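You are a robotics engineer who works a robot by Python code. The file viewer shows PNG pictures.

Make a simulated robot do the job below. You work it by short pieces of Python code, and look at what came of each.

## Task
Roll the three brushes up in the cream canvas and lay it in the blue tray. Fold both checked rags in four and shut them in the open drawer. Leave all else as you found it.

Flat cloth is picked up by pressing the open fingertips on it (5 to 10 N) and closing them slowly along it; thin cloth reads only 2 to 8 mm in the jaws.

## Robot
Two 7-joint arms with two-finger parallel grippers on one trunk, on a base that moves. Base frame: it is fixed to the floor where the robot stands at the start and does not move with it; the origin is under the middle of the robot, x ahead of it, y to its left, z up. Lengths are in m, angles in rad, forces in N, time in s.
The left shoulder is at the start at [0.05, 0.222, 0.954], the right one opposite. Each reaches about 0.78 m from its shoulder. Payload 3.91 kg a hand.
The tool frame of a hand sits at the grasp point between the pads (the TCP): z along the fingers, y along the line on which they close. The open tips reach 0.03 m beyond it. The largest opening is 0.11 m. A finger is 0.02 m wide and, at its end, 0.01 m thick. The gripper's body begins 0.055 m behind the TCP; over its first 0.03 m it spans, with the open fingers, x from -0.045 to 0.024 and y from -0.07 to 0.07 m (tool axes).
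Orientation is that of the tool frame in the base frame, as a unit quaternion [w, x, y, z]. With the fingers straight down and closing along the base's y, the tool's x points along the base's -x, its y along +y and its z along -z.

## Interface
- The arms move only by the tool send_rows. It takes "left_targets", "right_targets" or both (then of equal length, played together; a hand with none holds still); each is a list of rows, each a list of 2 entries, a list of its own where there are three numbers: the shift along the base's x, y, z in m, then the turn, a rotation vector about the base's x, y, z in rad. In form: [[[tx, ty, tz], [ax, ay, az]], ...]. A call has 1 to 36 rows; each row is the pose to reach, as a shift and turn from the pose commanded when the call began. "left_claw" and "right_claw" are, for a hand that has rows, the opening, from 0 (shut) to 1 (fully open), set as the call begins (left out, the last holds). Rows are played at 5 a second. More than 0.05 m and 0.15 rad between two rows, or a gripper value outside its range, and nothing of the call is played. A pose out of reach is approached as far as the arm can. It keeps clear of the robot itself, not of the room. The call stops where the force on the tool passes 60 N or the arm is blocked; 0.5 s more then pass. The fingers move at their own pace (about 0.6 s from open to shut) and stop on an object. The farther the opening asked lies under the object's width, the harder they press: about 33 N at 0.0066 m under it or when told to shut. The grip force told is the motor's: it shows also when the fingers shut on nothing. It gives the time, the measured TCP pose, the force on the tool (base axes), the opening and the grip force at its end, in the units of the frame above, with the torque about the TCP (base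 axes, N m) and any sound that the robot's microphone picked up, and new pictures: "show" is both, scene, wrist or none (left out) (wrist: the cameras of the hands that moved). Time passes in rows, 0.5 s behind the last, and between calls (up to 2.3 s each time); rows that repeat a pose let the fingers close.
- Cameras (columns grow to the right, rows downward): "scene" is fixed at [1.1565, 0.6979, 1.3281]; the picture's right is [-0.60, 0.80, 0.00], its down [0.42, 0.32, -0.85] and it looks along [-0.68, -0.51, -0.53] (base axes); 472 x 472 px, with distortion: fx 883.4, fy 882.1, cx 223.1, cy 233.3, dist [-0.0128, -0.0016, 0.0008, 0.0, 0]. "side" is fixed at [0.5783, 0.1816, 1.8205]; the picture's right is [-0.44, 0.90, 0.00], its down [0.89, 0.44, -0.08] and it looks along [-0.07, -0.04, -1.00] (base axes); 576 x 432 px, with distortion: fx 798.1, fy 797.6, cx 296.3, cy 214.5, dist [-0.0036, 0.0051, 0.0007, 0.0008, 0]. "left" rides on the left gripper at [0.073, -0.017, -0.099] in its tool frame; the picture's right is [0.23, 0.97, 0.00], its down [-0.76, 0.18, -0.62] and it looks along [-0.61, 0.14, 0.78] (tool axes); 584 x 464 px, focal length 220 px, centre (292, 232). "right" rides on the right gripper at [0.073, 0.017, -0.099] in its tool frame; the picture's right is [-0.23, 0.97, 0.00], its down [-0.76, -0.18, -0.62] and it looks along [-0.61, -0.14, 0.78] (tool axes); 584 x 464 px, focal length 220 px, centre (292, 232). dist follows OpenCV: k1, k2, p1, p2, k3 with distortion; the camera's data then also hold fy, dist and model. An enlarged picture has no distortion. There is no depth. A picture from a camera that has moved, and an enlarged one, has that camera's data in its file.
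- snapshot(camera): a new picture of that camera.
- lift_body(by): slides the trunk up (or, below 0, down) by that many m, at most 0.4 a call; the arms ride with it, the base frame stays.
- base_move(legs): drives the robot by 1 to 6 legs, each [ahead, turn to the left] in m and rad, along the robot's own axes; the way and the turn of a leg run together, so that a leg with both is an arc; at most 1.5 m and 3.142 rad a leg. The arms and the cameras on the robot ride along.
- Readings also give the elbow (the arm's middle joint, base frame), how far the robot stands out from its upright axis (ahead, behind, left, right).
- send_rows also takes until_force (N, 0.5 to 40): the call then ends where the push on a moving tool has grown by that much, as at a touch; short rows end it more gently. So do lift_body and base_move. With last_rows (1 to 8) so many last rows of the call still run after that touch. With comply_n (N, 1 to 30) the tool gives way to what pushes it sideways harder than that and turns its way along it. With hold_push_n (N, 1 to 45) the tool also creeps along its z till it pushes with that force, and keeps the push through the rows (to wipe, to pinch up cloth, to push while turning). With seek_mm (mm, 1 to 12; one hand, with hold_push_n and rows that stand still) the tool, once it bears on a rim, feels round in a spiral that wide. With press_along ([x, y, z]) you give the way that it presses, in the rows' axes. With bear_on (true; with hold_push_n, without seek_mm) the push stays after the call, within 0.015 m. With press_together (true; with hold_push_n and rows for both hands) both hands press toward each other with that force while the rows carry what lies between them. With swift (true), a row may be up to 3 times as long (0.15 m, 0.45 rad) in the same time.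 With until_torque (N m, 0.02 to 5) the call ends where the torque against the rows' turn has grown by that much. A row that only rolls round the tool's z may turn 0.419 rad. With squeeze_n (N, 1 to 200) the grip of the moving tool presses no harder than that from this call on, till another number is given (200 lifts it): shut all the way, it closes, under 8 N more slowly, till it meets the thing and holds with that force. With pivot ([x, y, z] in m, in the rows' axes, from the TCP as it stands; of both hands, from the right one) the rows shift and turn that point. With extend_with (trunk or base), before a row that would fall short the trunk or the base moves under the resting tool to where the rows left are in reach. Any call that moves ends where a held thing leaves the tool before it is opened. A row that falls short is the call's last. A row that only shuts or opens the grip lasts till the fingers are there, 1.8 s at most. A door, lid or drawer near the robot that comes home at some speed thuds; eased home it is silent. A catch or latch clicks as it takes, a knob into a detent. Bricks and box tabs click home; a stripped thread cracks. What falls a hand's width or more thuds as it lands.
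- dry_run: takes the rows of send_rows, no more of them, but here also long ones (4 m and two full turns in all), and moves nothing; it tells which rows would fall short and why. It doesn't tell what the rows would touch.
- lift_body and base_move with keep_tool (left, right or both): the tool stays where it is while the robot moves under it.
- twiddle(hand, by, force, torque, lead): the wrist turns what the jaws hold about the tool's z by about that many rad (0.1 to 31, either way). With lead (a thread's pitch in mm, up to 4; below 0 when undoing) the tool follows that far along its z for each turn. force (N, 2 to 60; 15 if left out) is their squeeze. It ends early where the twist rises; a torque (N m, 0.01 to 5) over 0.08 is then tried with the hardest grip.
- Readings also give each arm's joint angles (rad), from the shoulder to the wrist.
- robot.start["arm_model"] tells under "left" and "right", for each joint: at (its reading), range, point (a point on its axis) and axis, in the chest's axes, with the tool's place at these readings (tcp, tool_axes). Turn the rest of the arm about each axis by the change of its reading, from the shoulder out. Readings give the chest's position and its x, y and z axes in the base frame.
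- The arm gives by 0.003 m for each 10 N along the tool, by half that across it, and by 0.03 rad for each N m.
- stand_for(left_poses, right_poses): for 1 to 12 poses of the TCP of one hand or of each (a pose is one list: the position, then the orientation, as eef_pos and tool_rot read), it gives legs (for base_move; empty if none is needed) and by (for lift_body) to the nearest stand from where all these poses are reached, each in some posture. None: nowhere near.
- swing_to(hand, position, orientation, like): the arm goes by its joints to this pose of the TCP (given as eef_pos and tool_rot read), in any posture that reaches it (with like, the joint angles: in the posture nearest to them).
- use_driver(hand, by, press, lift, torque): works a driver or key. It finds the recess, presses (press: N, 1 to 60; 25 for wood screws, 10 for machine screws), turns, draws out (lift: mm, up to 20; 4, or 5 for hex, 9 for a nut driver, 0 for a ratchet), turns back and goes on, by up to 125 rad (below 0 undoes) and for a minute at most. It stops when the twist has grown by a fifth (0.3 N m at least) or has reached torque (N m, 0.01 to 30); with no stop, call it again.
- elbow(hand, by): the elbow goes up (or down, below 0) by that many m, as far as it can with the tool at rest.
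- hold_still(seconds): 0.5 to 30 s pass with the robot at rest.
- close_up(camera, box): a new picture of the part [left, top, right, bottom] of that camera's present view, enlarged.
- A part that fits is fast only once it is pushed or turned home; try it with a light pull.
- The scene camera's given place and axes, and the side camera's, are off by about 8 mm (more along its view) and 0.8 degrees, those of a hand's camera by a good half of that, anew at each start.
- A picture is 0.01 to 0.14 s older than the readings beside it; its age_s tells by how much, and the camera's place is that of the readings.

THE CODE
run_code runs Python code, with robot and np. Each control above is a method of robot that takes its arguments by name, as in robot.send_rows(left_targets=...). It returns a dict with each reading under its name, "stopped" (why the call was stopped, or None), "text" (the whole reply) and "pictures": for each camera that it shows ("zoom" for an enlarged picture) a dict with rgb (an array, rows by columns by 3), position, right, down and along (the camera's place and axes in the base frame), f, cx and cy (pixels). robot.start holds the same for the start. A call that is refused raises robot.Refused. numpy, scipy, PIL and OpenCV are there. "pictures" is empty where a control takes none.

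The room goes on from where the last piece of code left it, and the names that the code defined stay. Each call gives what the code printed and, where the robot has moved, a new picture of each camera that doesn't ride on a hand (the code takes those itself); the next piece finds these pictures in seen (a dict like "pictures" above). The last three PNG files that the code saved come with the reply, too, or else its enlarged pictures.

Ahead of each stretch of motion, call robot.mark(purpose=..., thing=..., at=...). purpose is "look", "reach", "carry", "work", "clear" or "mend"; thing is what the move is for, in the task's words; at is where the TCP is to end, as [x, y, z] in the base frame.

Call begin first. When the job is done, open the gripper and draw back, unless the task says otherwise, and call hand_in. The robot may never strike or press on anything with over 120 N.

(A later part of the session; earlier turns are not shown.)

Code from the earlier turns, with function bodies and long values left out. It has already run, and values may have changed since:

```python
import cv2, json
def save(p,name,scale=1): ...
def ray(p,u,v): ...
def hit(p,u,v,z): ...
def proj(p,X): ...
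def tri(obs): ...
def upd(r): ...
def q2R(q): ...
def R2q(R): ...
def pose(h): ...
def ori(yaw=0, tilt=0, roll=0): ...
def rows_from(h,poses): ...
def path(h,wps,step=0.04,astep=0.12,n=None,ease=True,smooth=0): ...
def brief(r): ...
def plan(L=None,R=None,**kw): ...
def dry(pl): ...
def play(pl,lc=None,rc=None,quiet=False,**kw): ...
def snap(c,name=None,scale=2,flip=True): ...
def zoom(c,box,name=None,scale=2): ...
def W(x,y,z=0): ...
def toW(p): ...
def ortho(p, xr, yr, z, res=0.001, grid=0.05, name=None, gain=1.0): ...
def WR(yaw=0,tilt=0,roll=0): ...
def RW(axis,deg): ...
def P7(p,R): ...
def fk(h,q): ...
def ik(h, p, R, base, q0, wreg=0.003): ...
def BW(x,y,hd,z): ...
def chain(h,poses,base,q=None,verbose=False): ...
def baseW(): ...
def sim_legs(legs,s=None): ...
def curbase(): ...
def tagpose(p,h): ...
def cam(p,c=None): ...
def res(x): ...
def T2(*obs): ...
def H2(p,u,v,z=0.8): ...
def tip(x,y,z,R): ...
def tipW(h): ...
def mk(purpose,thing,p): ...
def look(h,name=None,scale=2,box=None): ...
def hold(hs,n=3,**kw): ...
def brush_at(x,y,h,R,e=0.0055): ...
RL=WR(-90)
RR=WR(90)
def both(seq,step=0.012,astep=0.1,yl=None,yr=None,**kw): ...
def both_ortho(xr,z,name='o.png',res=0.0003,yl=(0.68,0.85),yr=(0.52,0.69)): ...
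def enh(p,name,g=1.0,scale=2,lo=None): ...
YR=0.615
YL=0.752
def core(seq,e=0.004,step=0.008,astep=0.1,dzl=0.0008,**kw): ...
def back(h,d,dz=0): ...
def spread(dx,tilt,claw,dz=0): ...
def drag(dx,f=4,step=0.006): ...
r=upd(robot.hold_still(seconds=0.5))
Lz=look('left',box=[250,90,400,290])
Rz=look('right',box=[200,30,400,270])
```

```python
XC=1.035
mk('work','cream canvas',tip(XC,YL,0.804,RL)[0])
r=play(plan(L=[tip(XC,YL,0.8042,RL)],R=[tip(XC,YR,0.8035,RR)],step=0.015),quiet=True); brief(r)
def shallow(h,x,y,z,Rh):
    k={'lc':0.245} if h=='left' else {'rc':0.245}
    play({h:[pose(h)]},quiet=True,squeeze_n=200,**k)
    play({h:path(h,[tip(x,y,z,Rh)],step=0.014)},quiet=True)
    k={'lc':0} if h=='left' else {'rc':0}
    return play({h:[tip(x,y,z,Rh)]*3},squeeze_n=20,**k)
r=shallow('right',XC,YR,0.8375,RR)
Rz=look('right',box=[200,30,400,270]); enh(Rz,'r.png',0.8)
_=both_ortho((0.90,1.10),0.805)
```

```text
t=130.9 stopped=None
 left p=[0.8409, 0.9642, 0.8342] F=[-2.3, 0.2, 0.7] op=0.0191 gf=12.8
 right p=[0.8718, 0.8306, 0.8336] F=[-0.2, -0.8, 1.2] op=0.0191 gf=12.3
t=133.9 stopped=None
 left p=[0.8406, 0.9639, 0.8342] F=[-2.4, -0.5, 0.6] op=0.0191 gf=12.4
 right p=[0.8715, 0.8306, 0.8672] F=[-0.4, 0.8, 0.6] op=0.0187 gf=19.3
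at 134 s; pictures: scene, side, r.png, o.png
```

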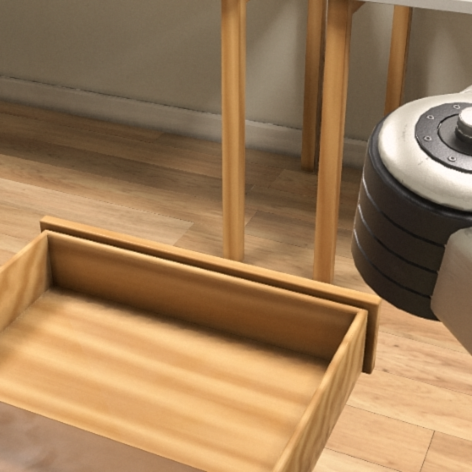

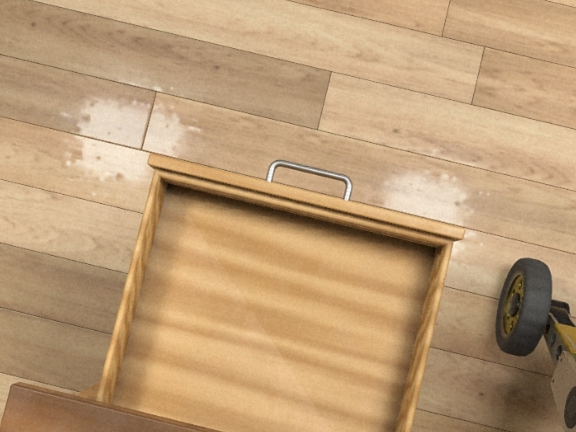

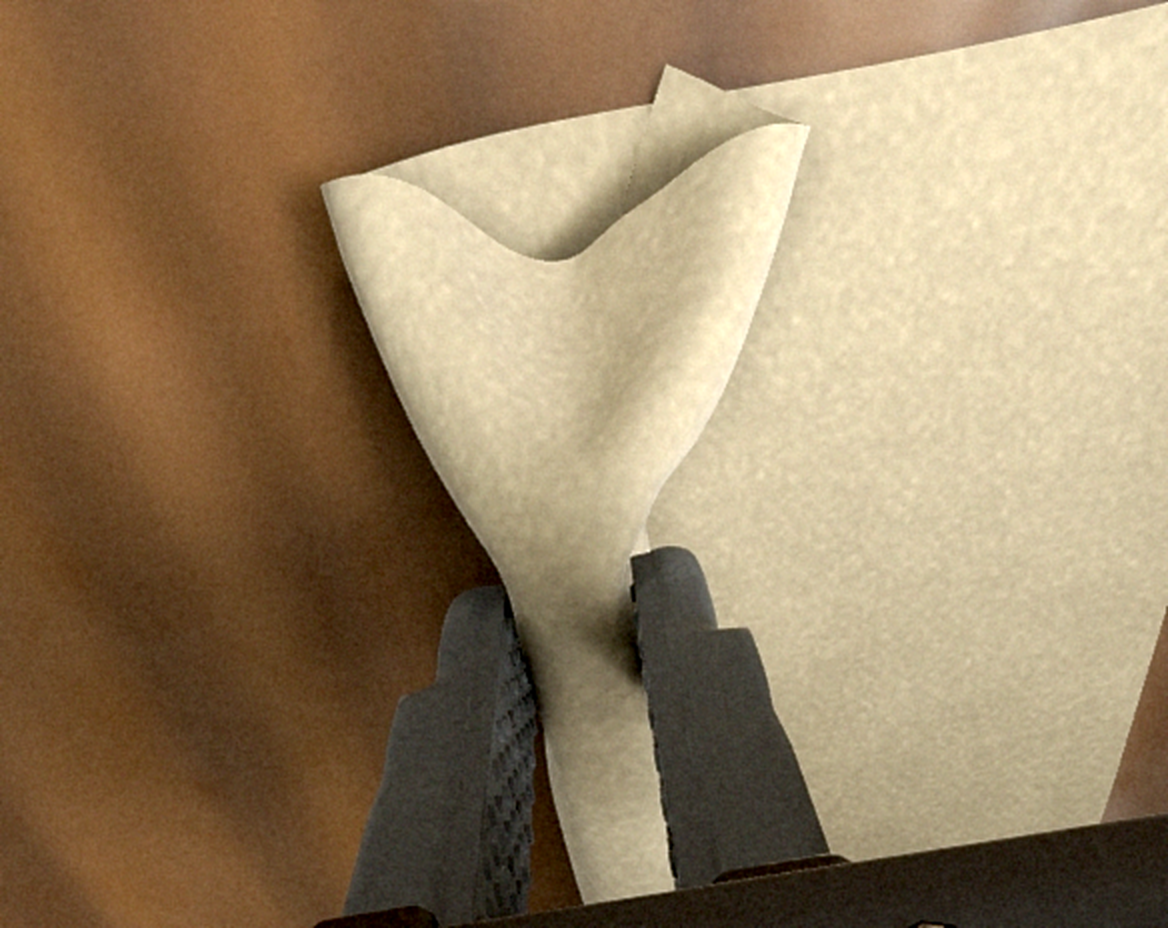

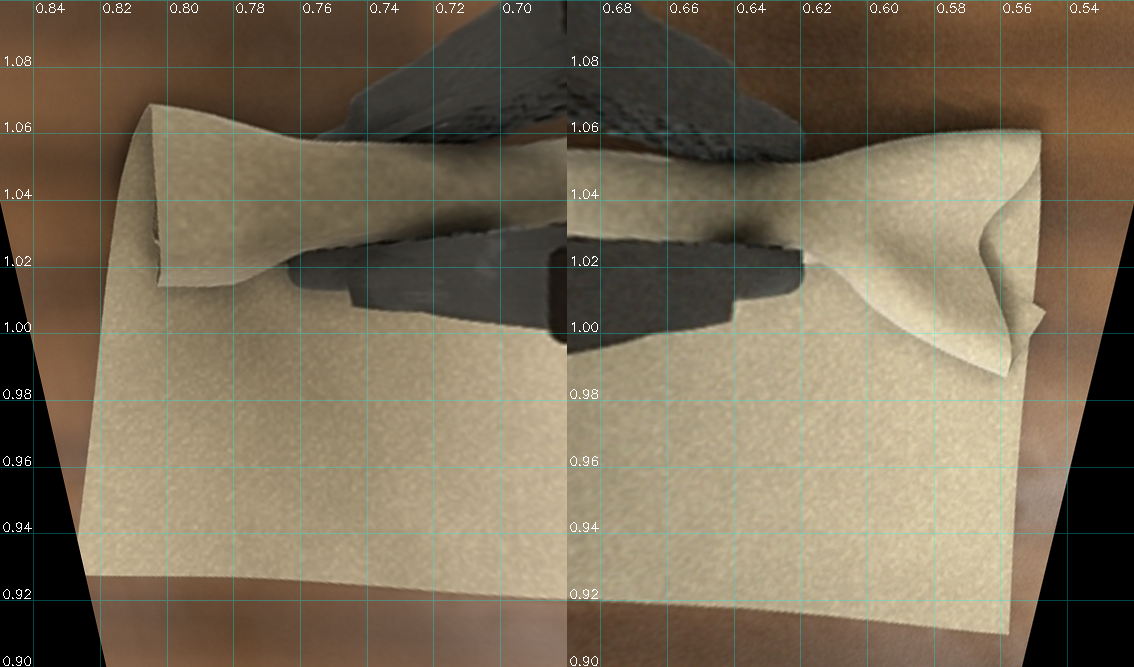

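```python
r=shallow('left',XC,YL,0.8383,RL)
_=both_ortho((0.90,1.10),0.805,name='o0.png')
if 0.016<r['left_opening']<0.022:
    pl=core([(1.022,0.843,-12),(1.006,0.836,-27),(0.995,0.825,-38),(0.991,0.8175,-42)],e=0.005,step=0.007,smooth=0.5)
    mk('work','cream canvas',pl['left'][-1][0])
    r=play(pl)
La=look('left','l.png',box=[160,20,440,290]);Ra=look('right','r.png',box=[160,0,440,270])
_=both_ortho((0.90,1.10),0.81)
```

```text
t=136.5 stopped=None
 left p=[0.8414, 0.9637, 0.8686] F=[-0.4, -0.6, 0.1] op=0.0187 gf=18.7
 right p=[0.8716, 0.8306, 0.8673] F=[-0.2, 1.1, 0.1] op=0.0187 gf=19.4
t=139.6 stopped=None
 left p=[0.7821, 0.9505, 0.8376] F=[0.3, 0.6, 0.8] op=0.0187 gf=19.2
 right p=[0.8122, 0.817, 0.8364] F=[-0.5, 0.2, 3.9] op=0.0185 gf=19.1
at 140 s; pictures: scene, side, l.png, r.png, o.png
```

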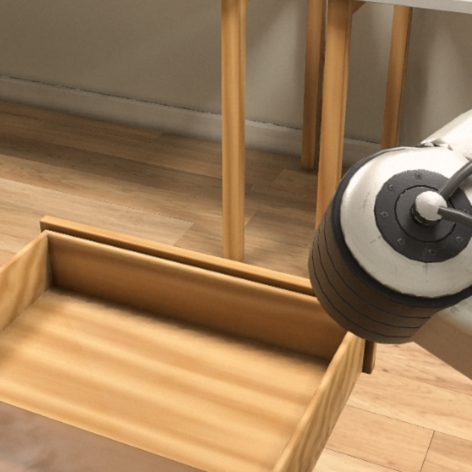

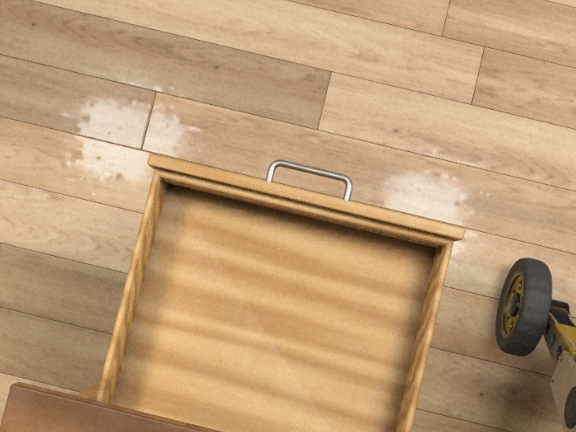

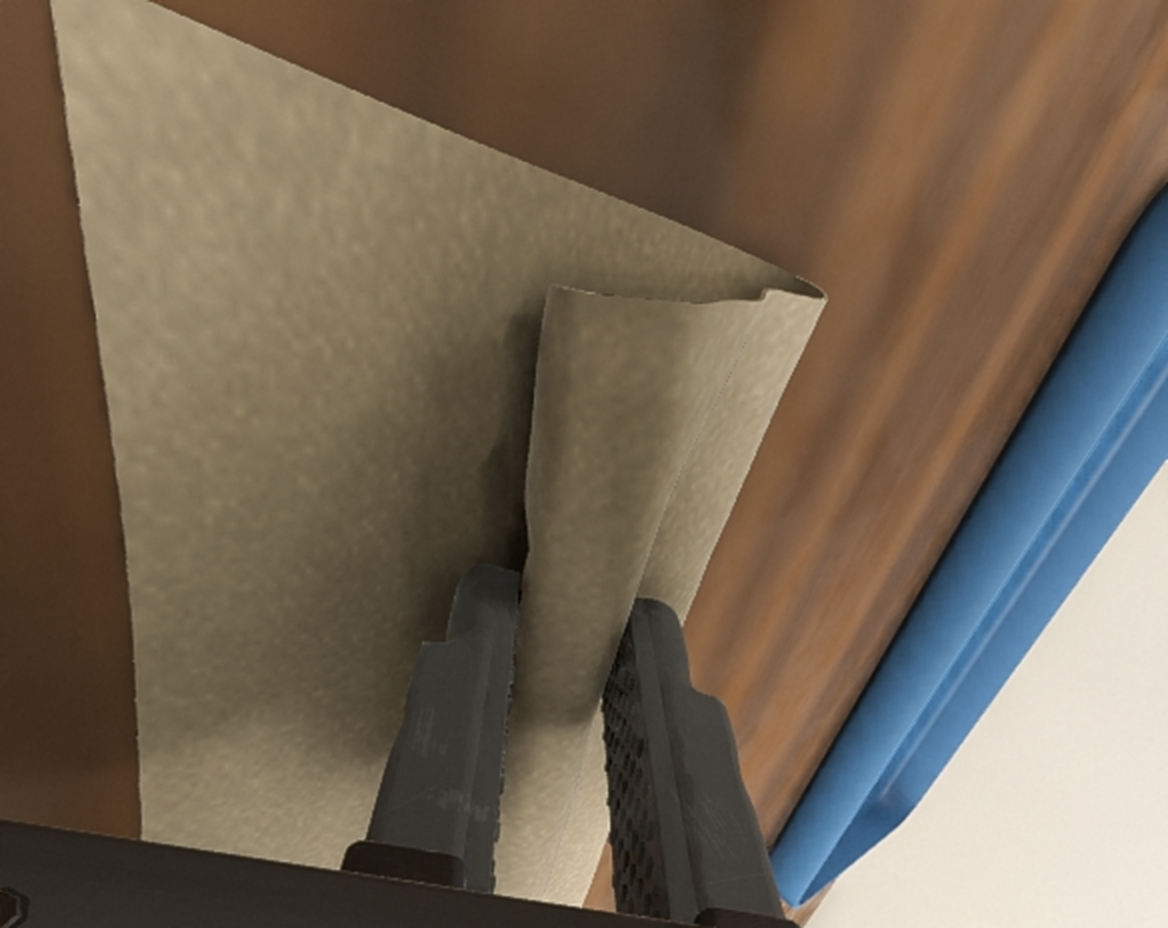

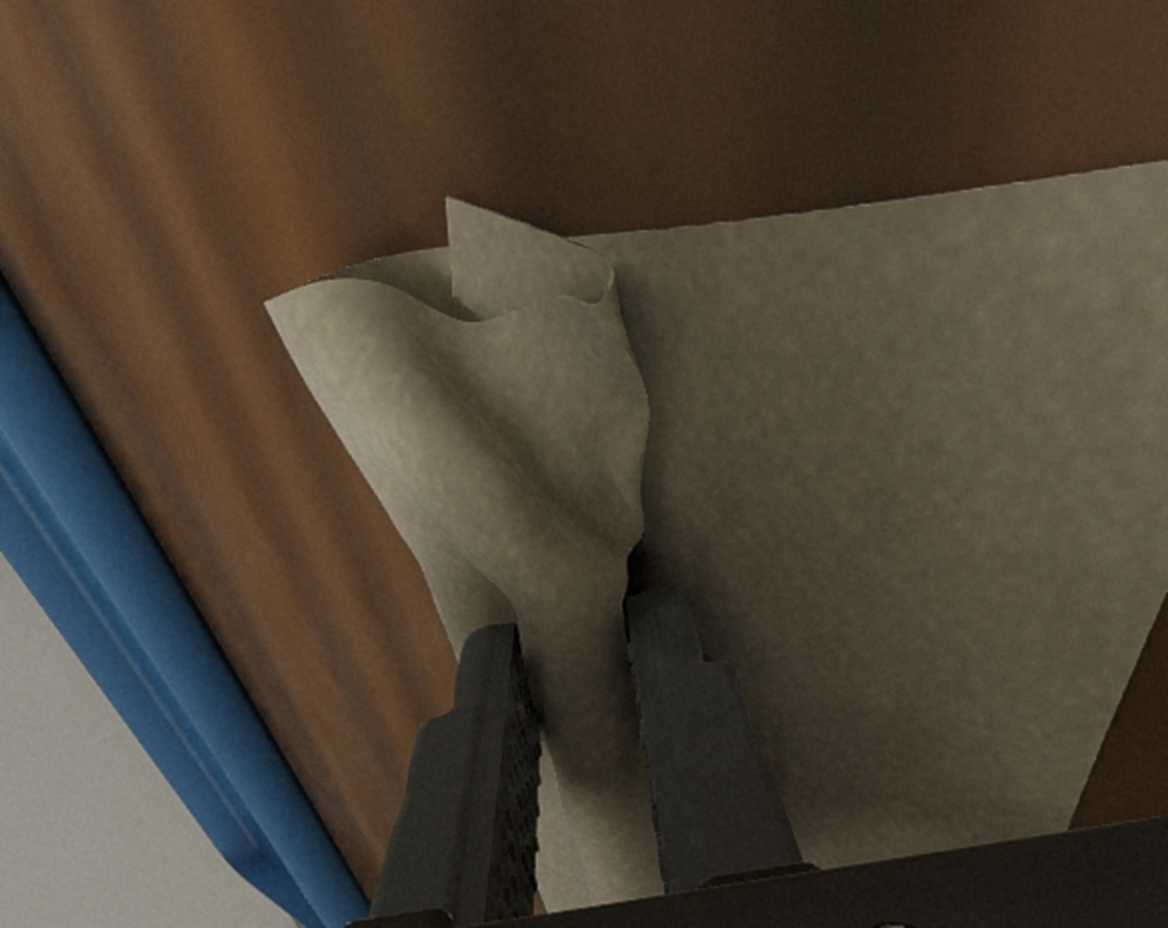

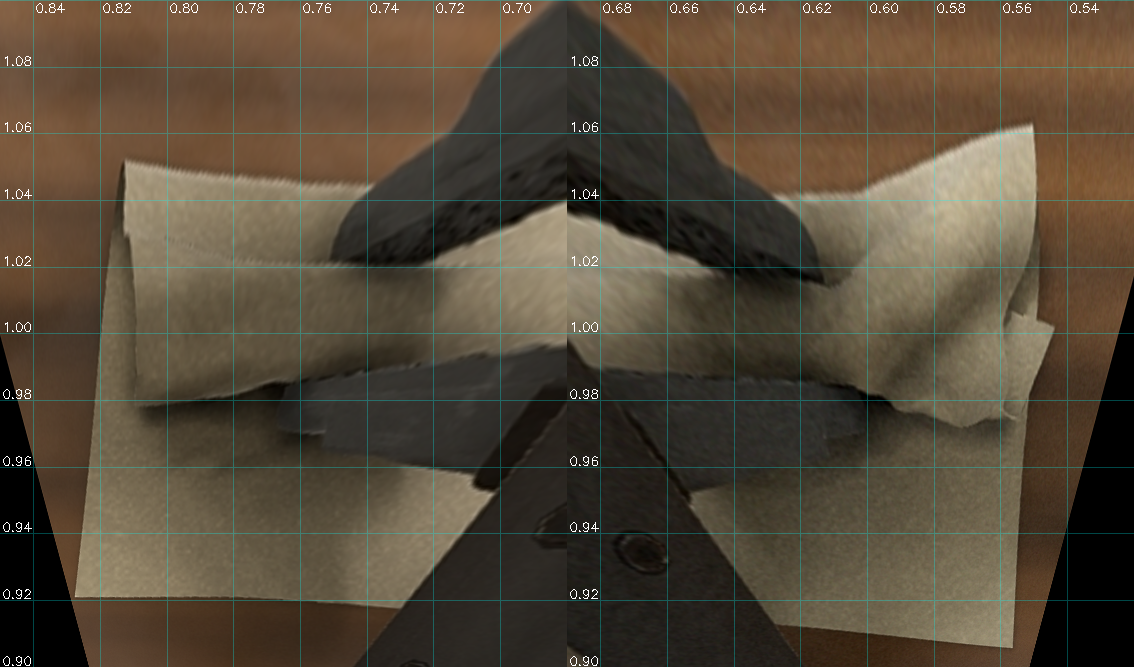

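```python
r=play({h:[back(h,0.0,0.001),back(h,0.001,0.002)] for h in('left','right')},lc=0.24,rc=0.24,squeeze_n=200,quiet=True)
pl=plan(L=[back('left',0.022,0.006),tip(0.995,YL,0.853,RW('y',-15)*RL),tip(1.01,YL,0.85,RL)],R=[back('right',0.022,0.006),tip(0.995,YR,0.853,RW('y',-15)*RR),tip(1.01,YR,0.85,RR)],step=0.018,astep=0.13,smooth=0.5)
r=play(pl)
La=look('left','l.png',box=[160,20,440,290]);Ra=look('right','r.png',box=[160,0,440,270])
_=both_ortho((0.89,1.10),0.81)
```

```text
t=142.8 stopped=None
 left p=[0.8166, 0.9585, 0.8797] F=[-1.2, 1.1, 0.2] op=0.0268 gf=0.1
 right p=[0.8468, 0.8251, 0.8796] F=[0.6, -0.9, 1.3] op=0.0266 gf=0.0
at 143 s; pictures: scene, side, l.png, r.png, o.png
```

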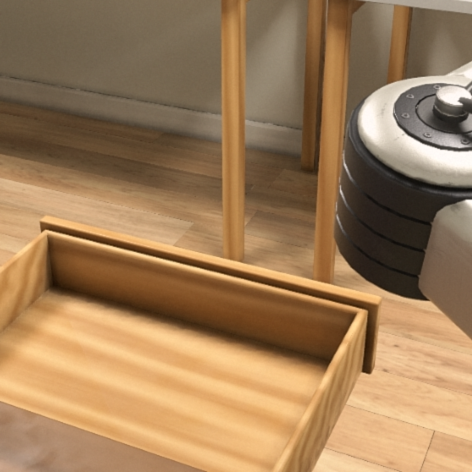

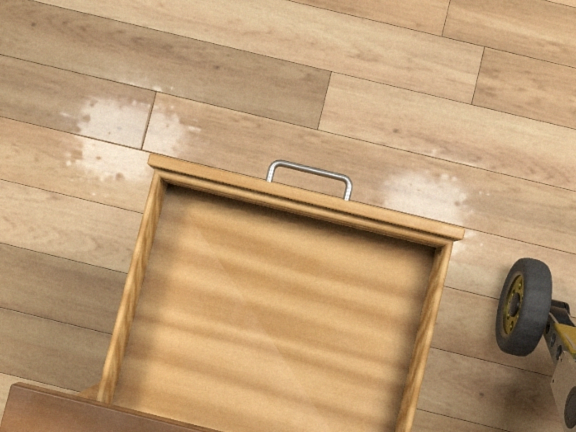

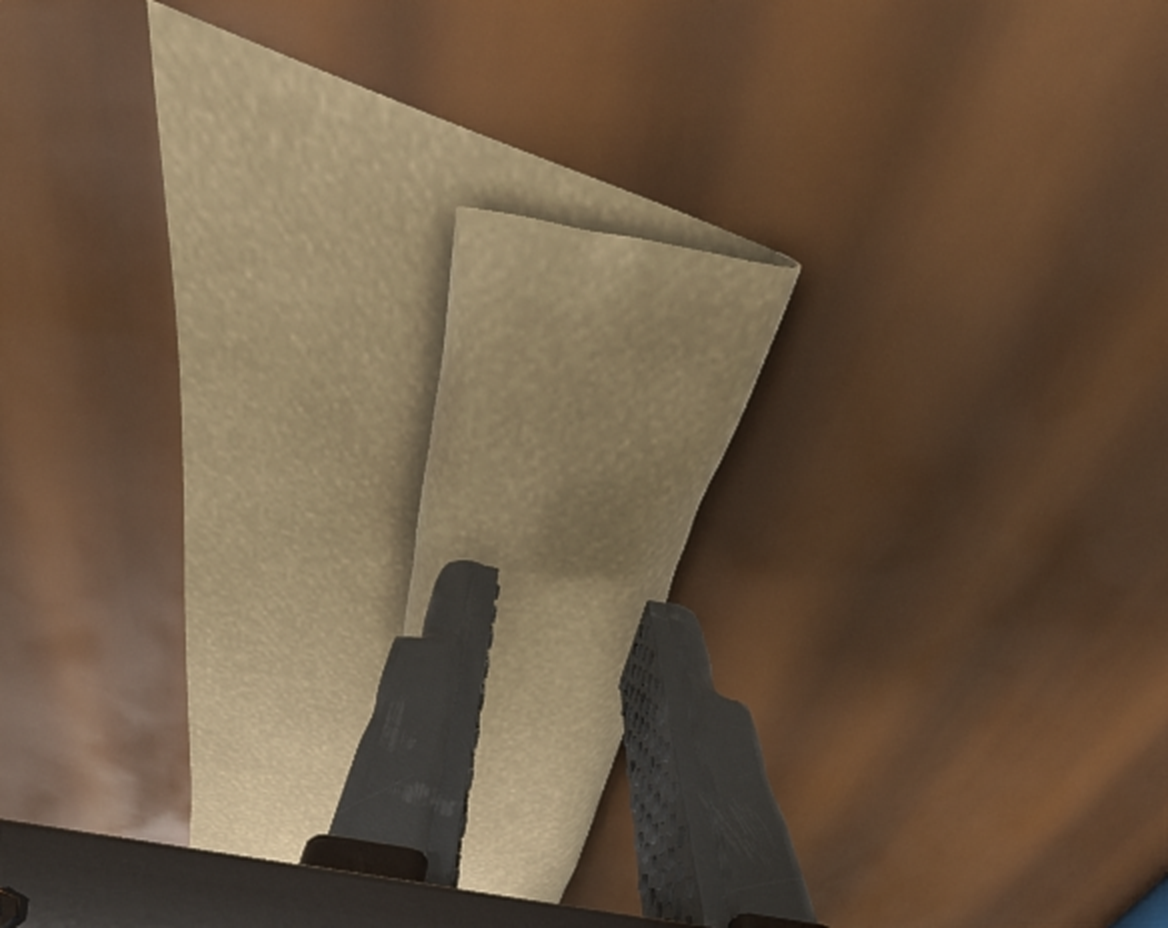

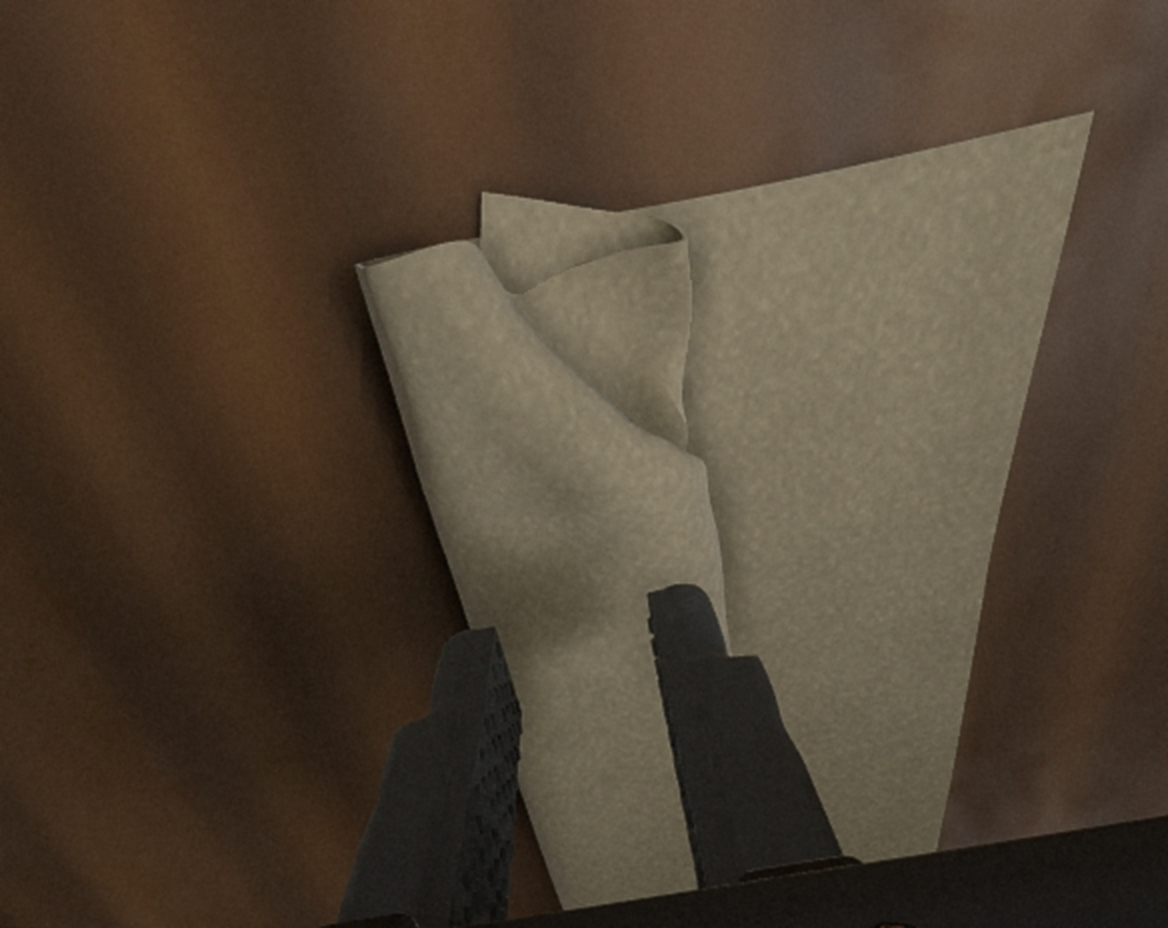

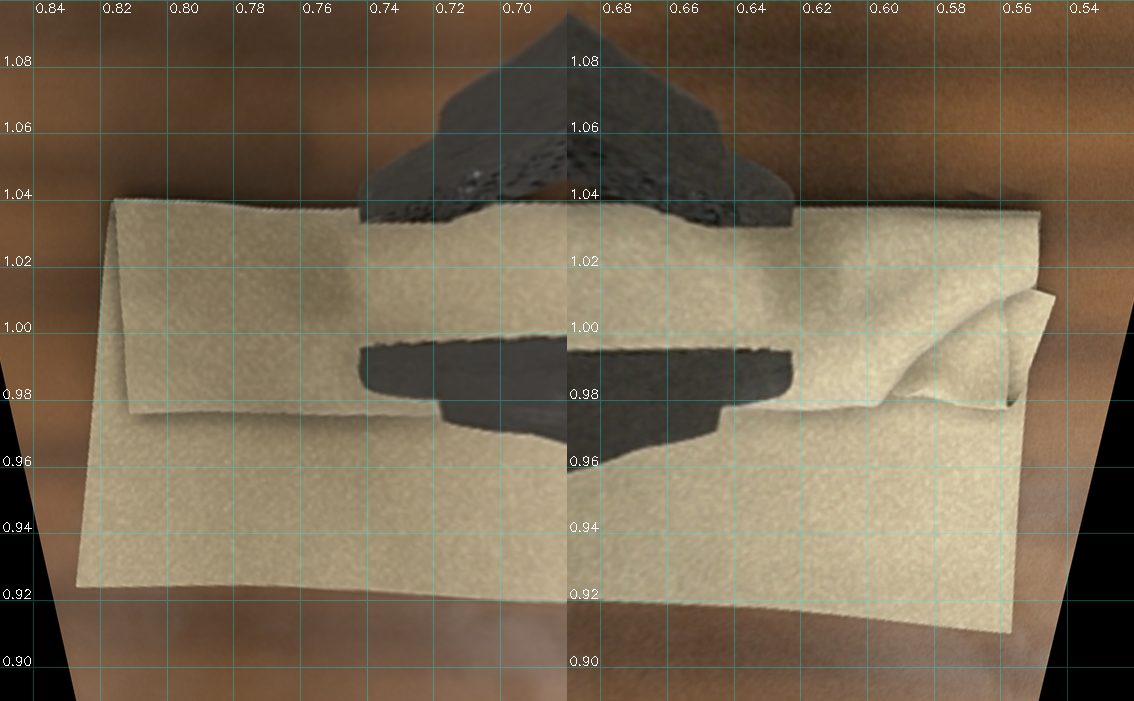

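```python
def edge_x(h):
    # x of the canvas's near edge and of the wrap's back, from this hand's picture
    p=cam(look(h)); y=0.79 if h=='left' else 0.585
    xs=np.arange(0.80,1.12,0.0005); uv=proj(p,np.array([W(x,y,0.803) for x in xs])).astype(np.float32)-0.5
    c=cv2.remap(p['rgb'],uv[None,:,0].copy(),uv[None,:,1].copy(),cv2.INTER_LINEAR)[0].astype(float)
    m=(c[:,1]/(c[:,0]+1)>0.85)&(c.sum(1)>90)
    return (round(xs[m].min(),4),round(xs[m].max(),4)) if m.any() else None
print(edge_x('left'),edge_x('right'))
mk('work','cream canvas',tip(0.94,YL,0.82,RL)[0])
r=play(plan(L=[tip(1.023,YL,0.835,RL),tip(1.023,YL,0.8215,RL)],R=[tip(1.023,YR,0.835,RR),tip(1.023,YR,0.8207,RR)],step=0.009),lc=0.03,rc=0.03)
for i in range(2):
    r=drag(-0.03,f=2.5,step=0.008); print(edge_x('left'),edge_x('right'))
_=both_ortho((0.85,1.08),0.81)
```

```text
(np.float64(0.922), np.float64(1.042)) (np.float64(0.8975), np.float64(1.0395))
t=144.2 stopped=None
 left p=[0.83, 0.9619, 0.8514] F=[-1.0, -0.4, 0.6] op=0.0034 gf=0.0
 right p=[0.8597, 0.8278, 0.8509] F=[0.7, -0.3, 0.9] op=0.0032 gf=0.0
t=145.6 stopped=None
 left p=[0.801, 0.9551, 0.8494] F=[-0.8, -0.3, 3.5] op=0.0036 gf=0.2
 right p=[0.8309, 0.8215, 0.8489] F=[1.9, -0.1, 2.9] op=0.0032 gf=0.0
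[0.9943 0.7523 0.8194] [0.9934 0.6152 0.8189]
(np.float64(0.9215), np.float64(1.0275)) (np.float64(0.897), np.float64(1.028))
t=147.0 stopped=None
 left p=[0.7715, 0.9474, 0.8504] F=[-1.6, -2.6, 4.7] op=0.0036 gf=0.4
 right p=[0.8013, 0.8142, 0.8496] F=[-0.5, 0.7, 4.2] op=0.0032 gf=0.0
[0.9637 0.7514 0.8204] [0.9628 0.6147 0.8196]
(np.float64(0.8225), np.float64(1.003)) (np.float64(0.8045), np.float64(1.015))
at 147 s; pictures: scene, side, o.png
```

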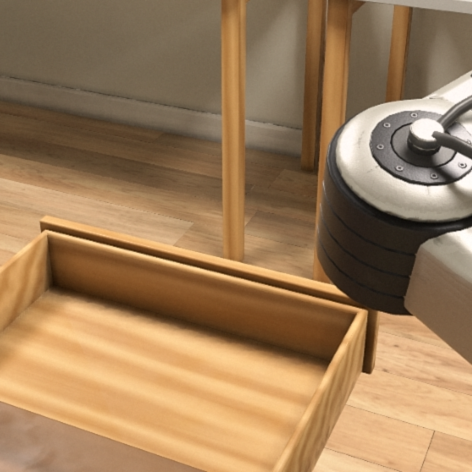

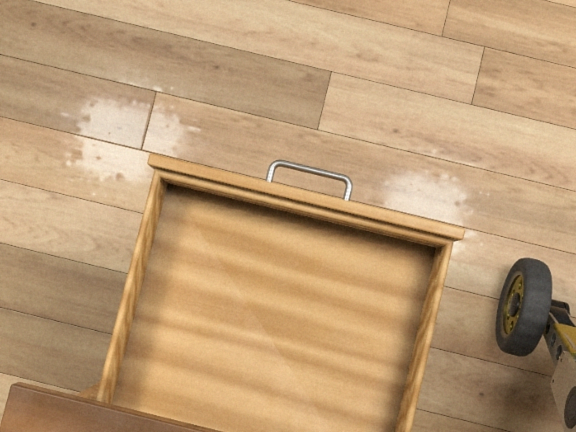

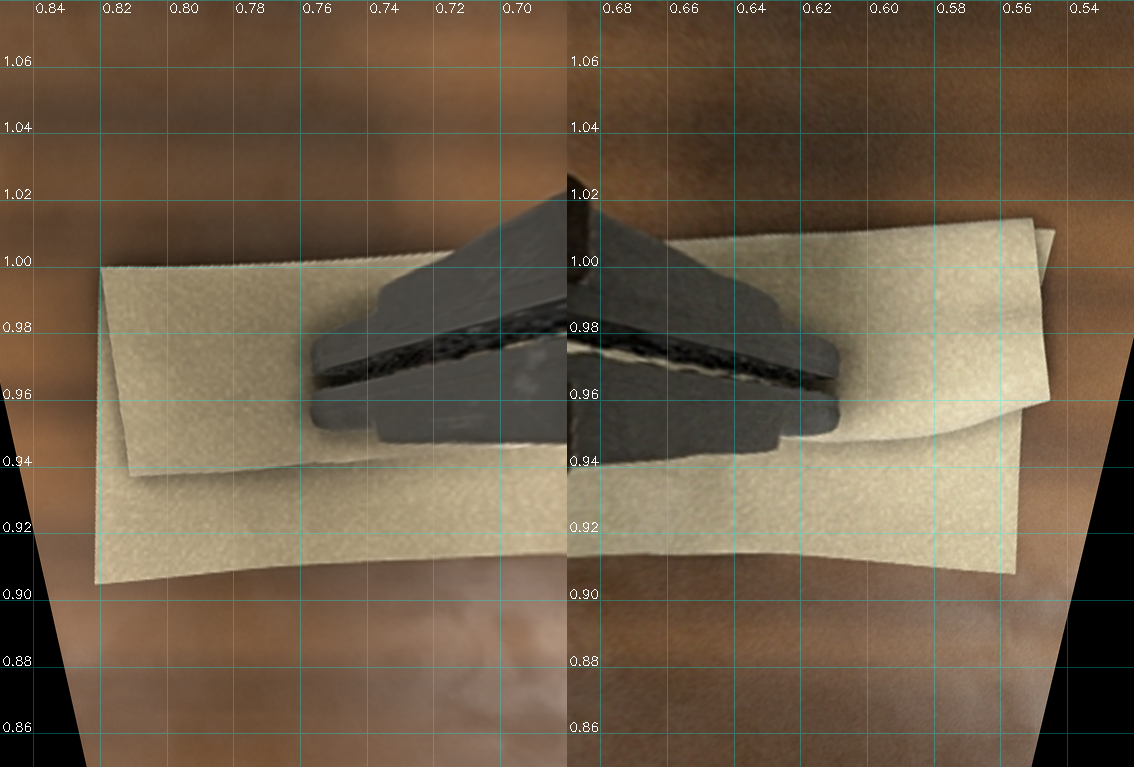

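```python
def stroke(xl,xr,d,z=0.8222,f=2.5):
    tl,tr=tipW('left'),tipW('right')
    pl=plan(L=[tip(tl[0]+0.002,YL,0.836,RL),tip(xl,YL,0.836,RL),tip(xl,YL,z,RL)],R=[tip(tr[0]+0.002,YR,0.836,RR),tip(xr,YR,0.836,RR),tip(xr,YR,z-0.0008,RR)],step=0.012,smooth=0.4)
    play(pl,quiet=True); mk('work','cream canvas',tip(xl+d,YL,z,RL)[0]); return drag(d,f=f,step=0.008)
r=stroke(0.989,0.994,-0.064)
_=both_ortho((0.83,1.04),0.81)
La=look('left','l.png',box=[160,20,440,290]);Ra=look('right','r.png',box=[160,0,440,270])
```

```text
t=151.2 stopped=None
 left p=[0.7345, 0.94, 0.8495] F=[-0.8, -1.6, 3.7] op=0.0034 gf=0.1
 right p=[0.7695, 0.8071, 0.8488] F=[1.5, 0.7, 4.4] op=0.0034 gf=0.0
[0.9258 0.7524 0.8195] [0.9303 0.6149 0.8188]
at 151 s; pictures: scene, side, o.png, l.png, r.png
```

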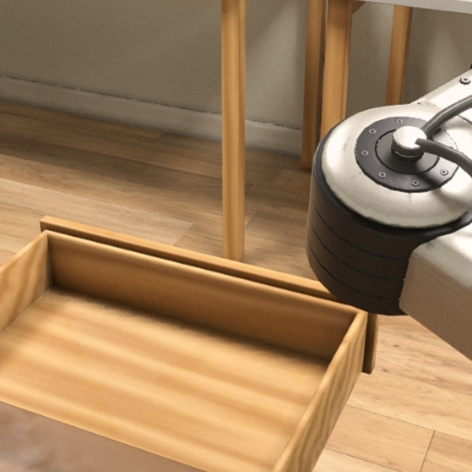

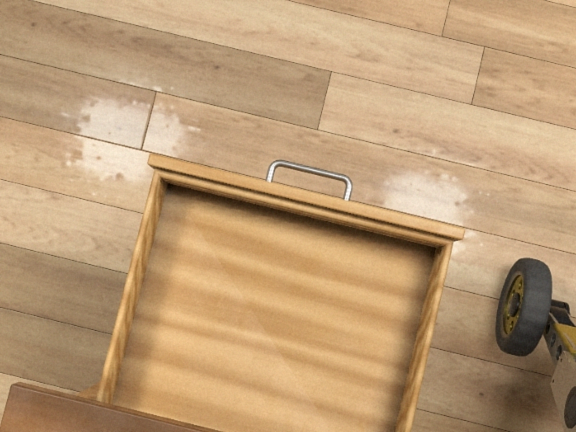

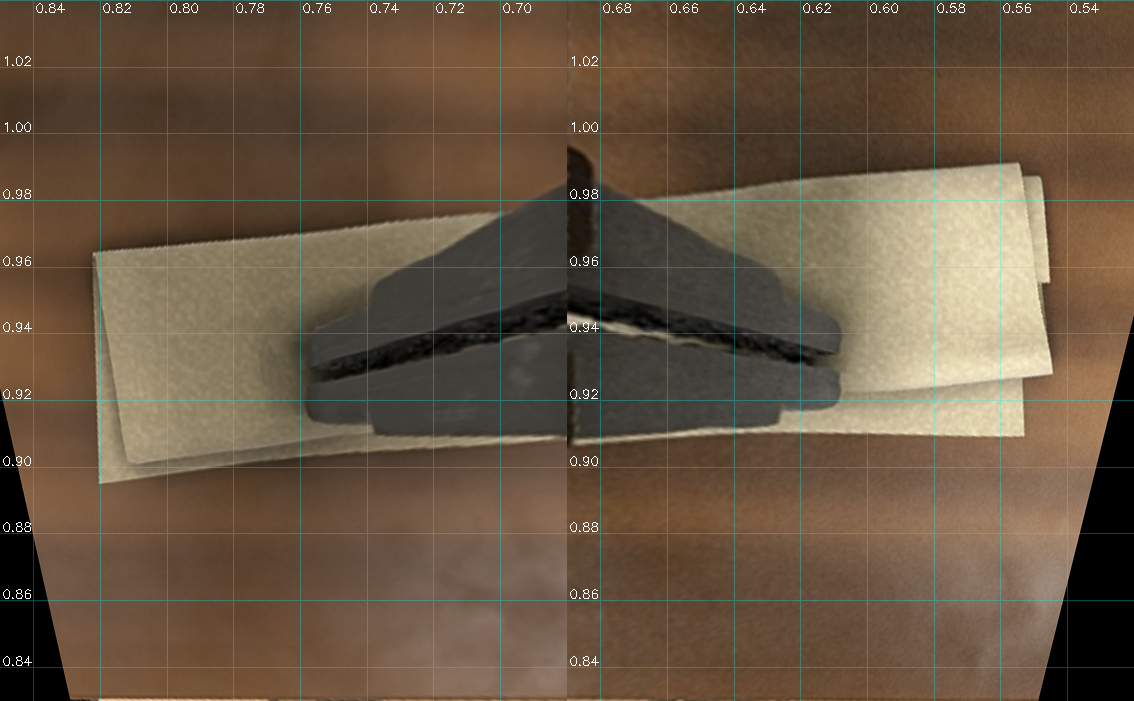

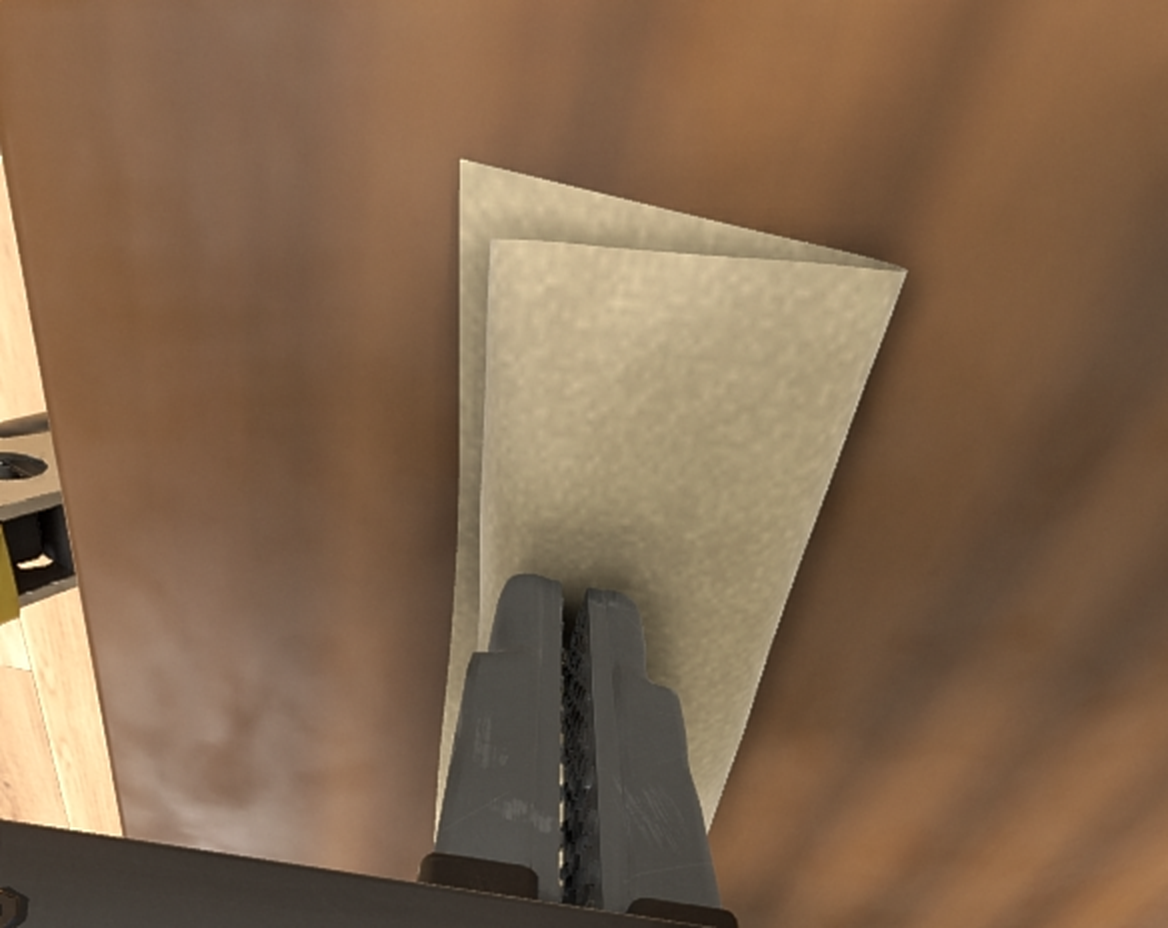

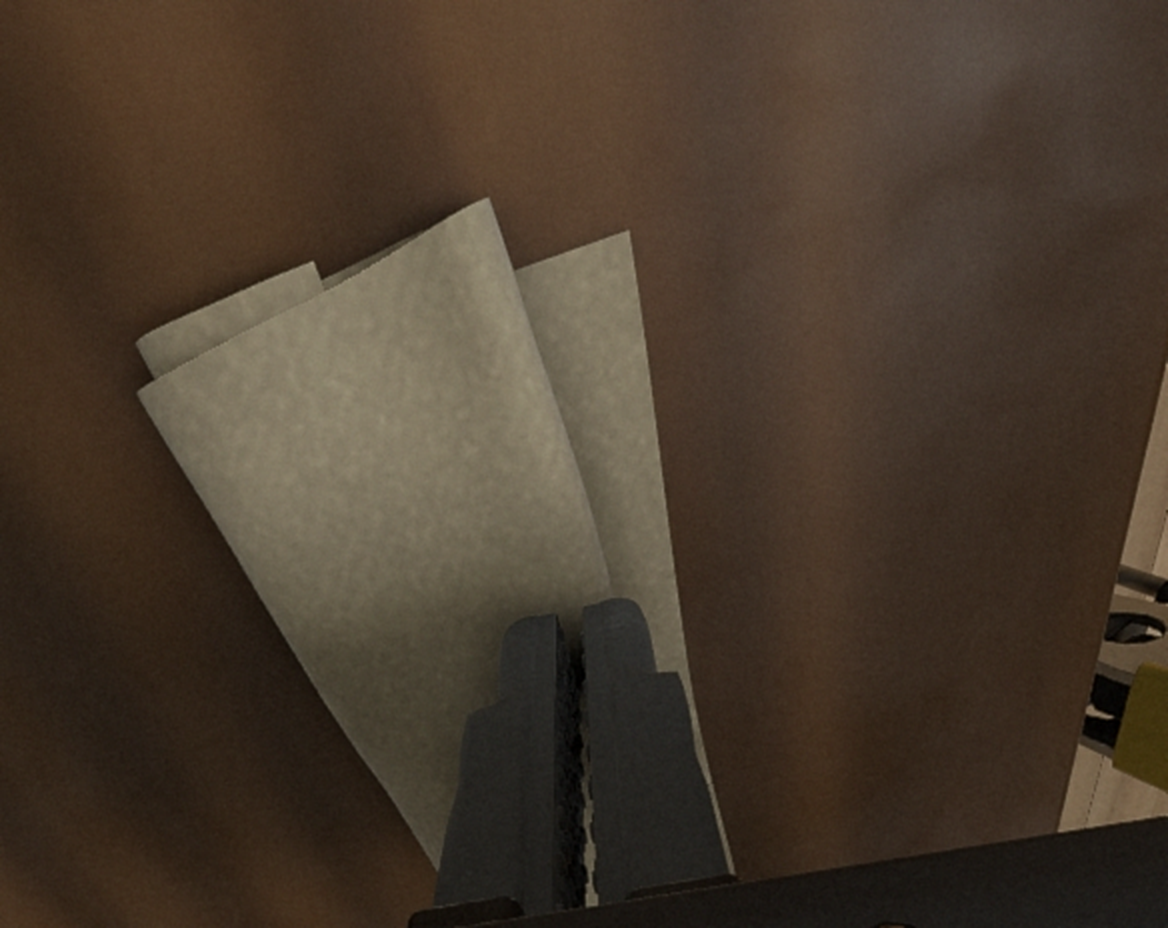

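```python
RLs,RRs=WR(-84),WR(96)
tl,tr=tipW('left'),tipW('right')
mk('reach','rolled cream canvas',tip(0.936,0.798,0.801,RLs)[0])
r=play(plan(L=[tip(tl[0]+0.002,YL,0.836,RL)],R=[tip(tr[0]+0.002,YR,0.836,RR)],n=2),quiet=True)
r=play(plan(L=[tip(0.936,0.798,0.84,RLs),tip(0.936,0.798,0.832,RLs)],R=[tip(0.956,0.573,0.84,RRs),tip(0.956,0.573,0.832,RRs)],step=0.018),lc=0.68,rc=0.72,quiet=True)
La=look('left','l.png',box=[130,20,460,310]);Ra=look('right','r.png',box=[130,0,460,290])
_=both_ortho((0.85,1.04),0.808,yl=(0.70,0.86),yr=(0.51,0.67))
```

```text
at 153 s; pictures: scene, side, l.png, r.png, o.png
```

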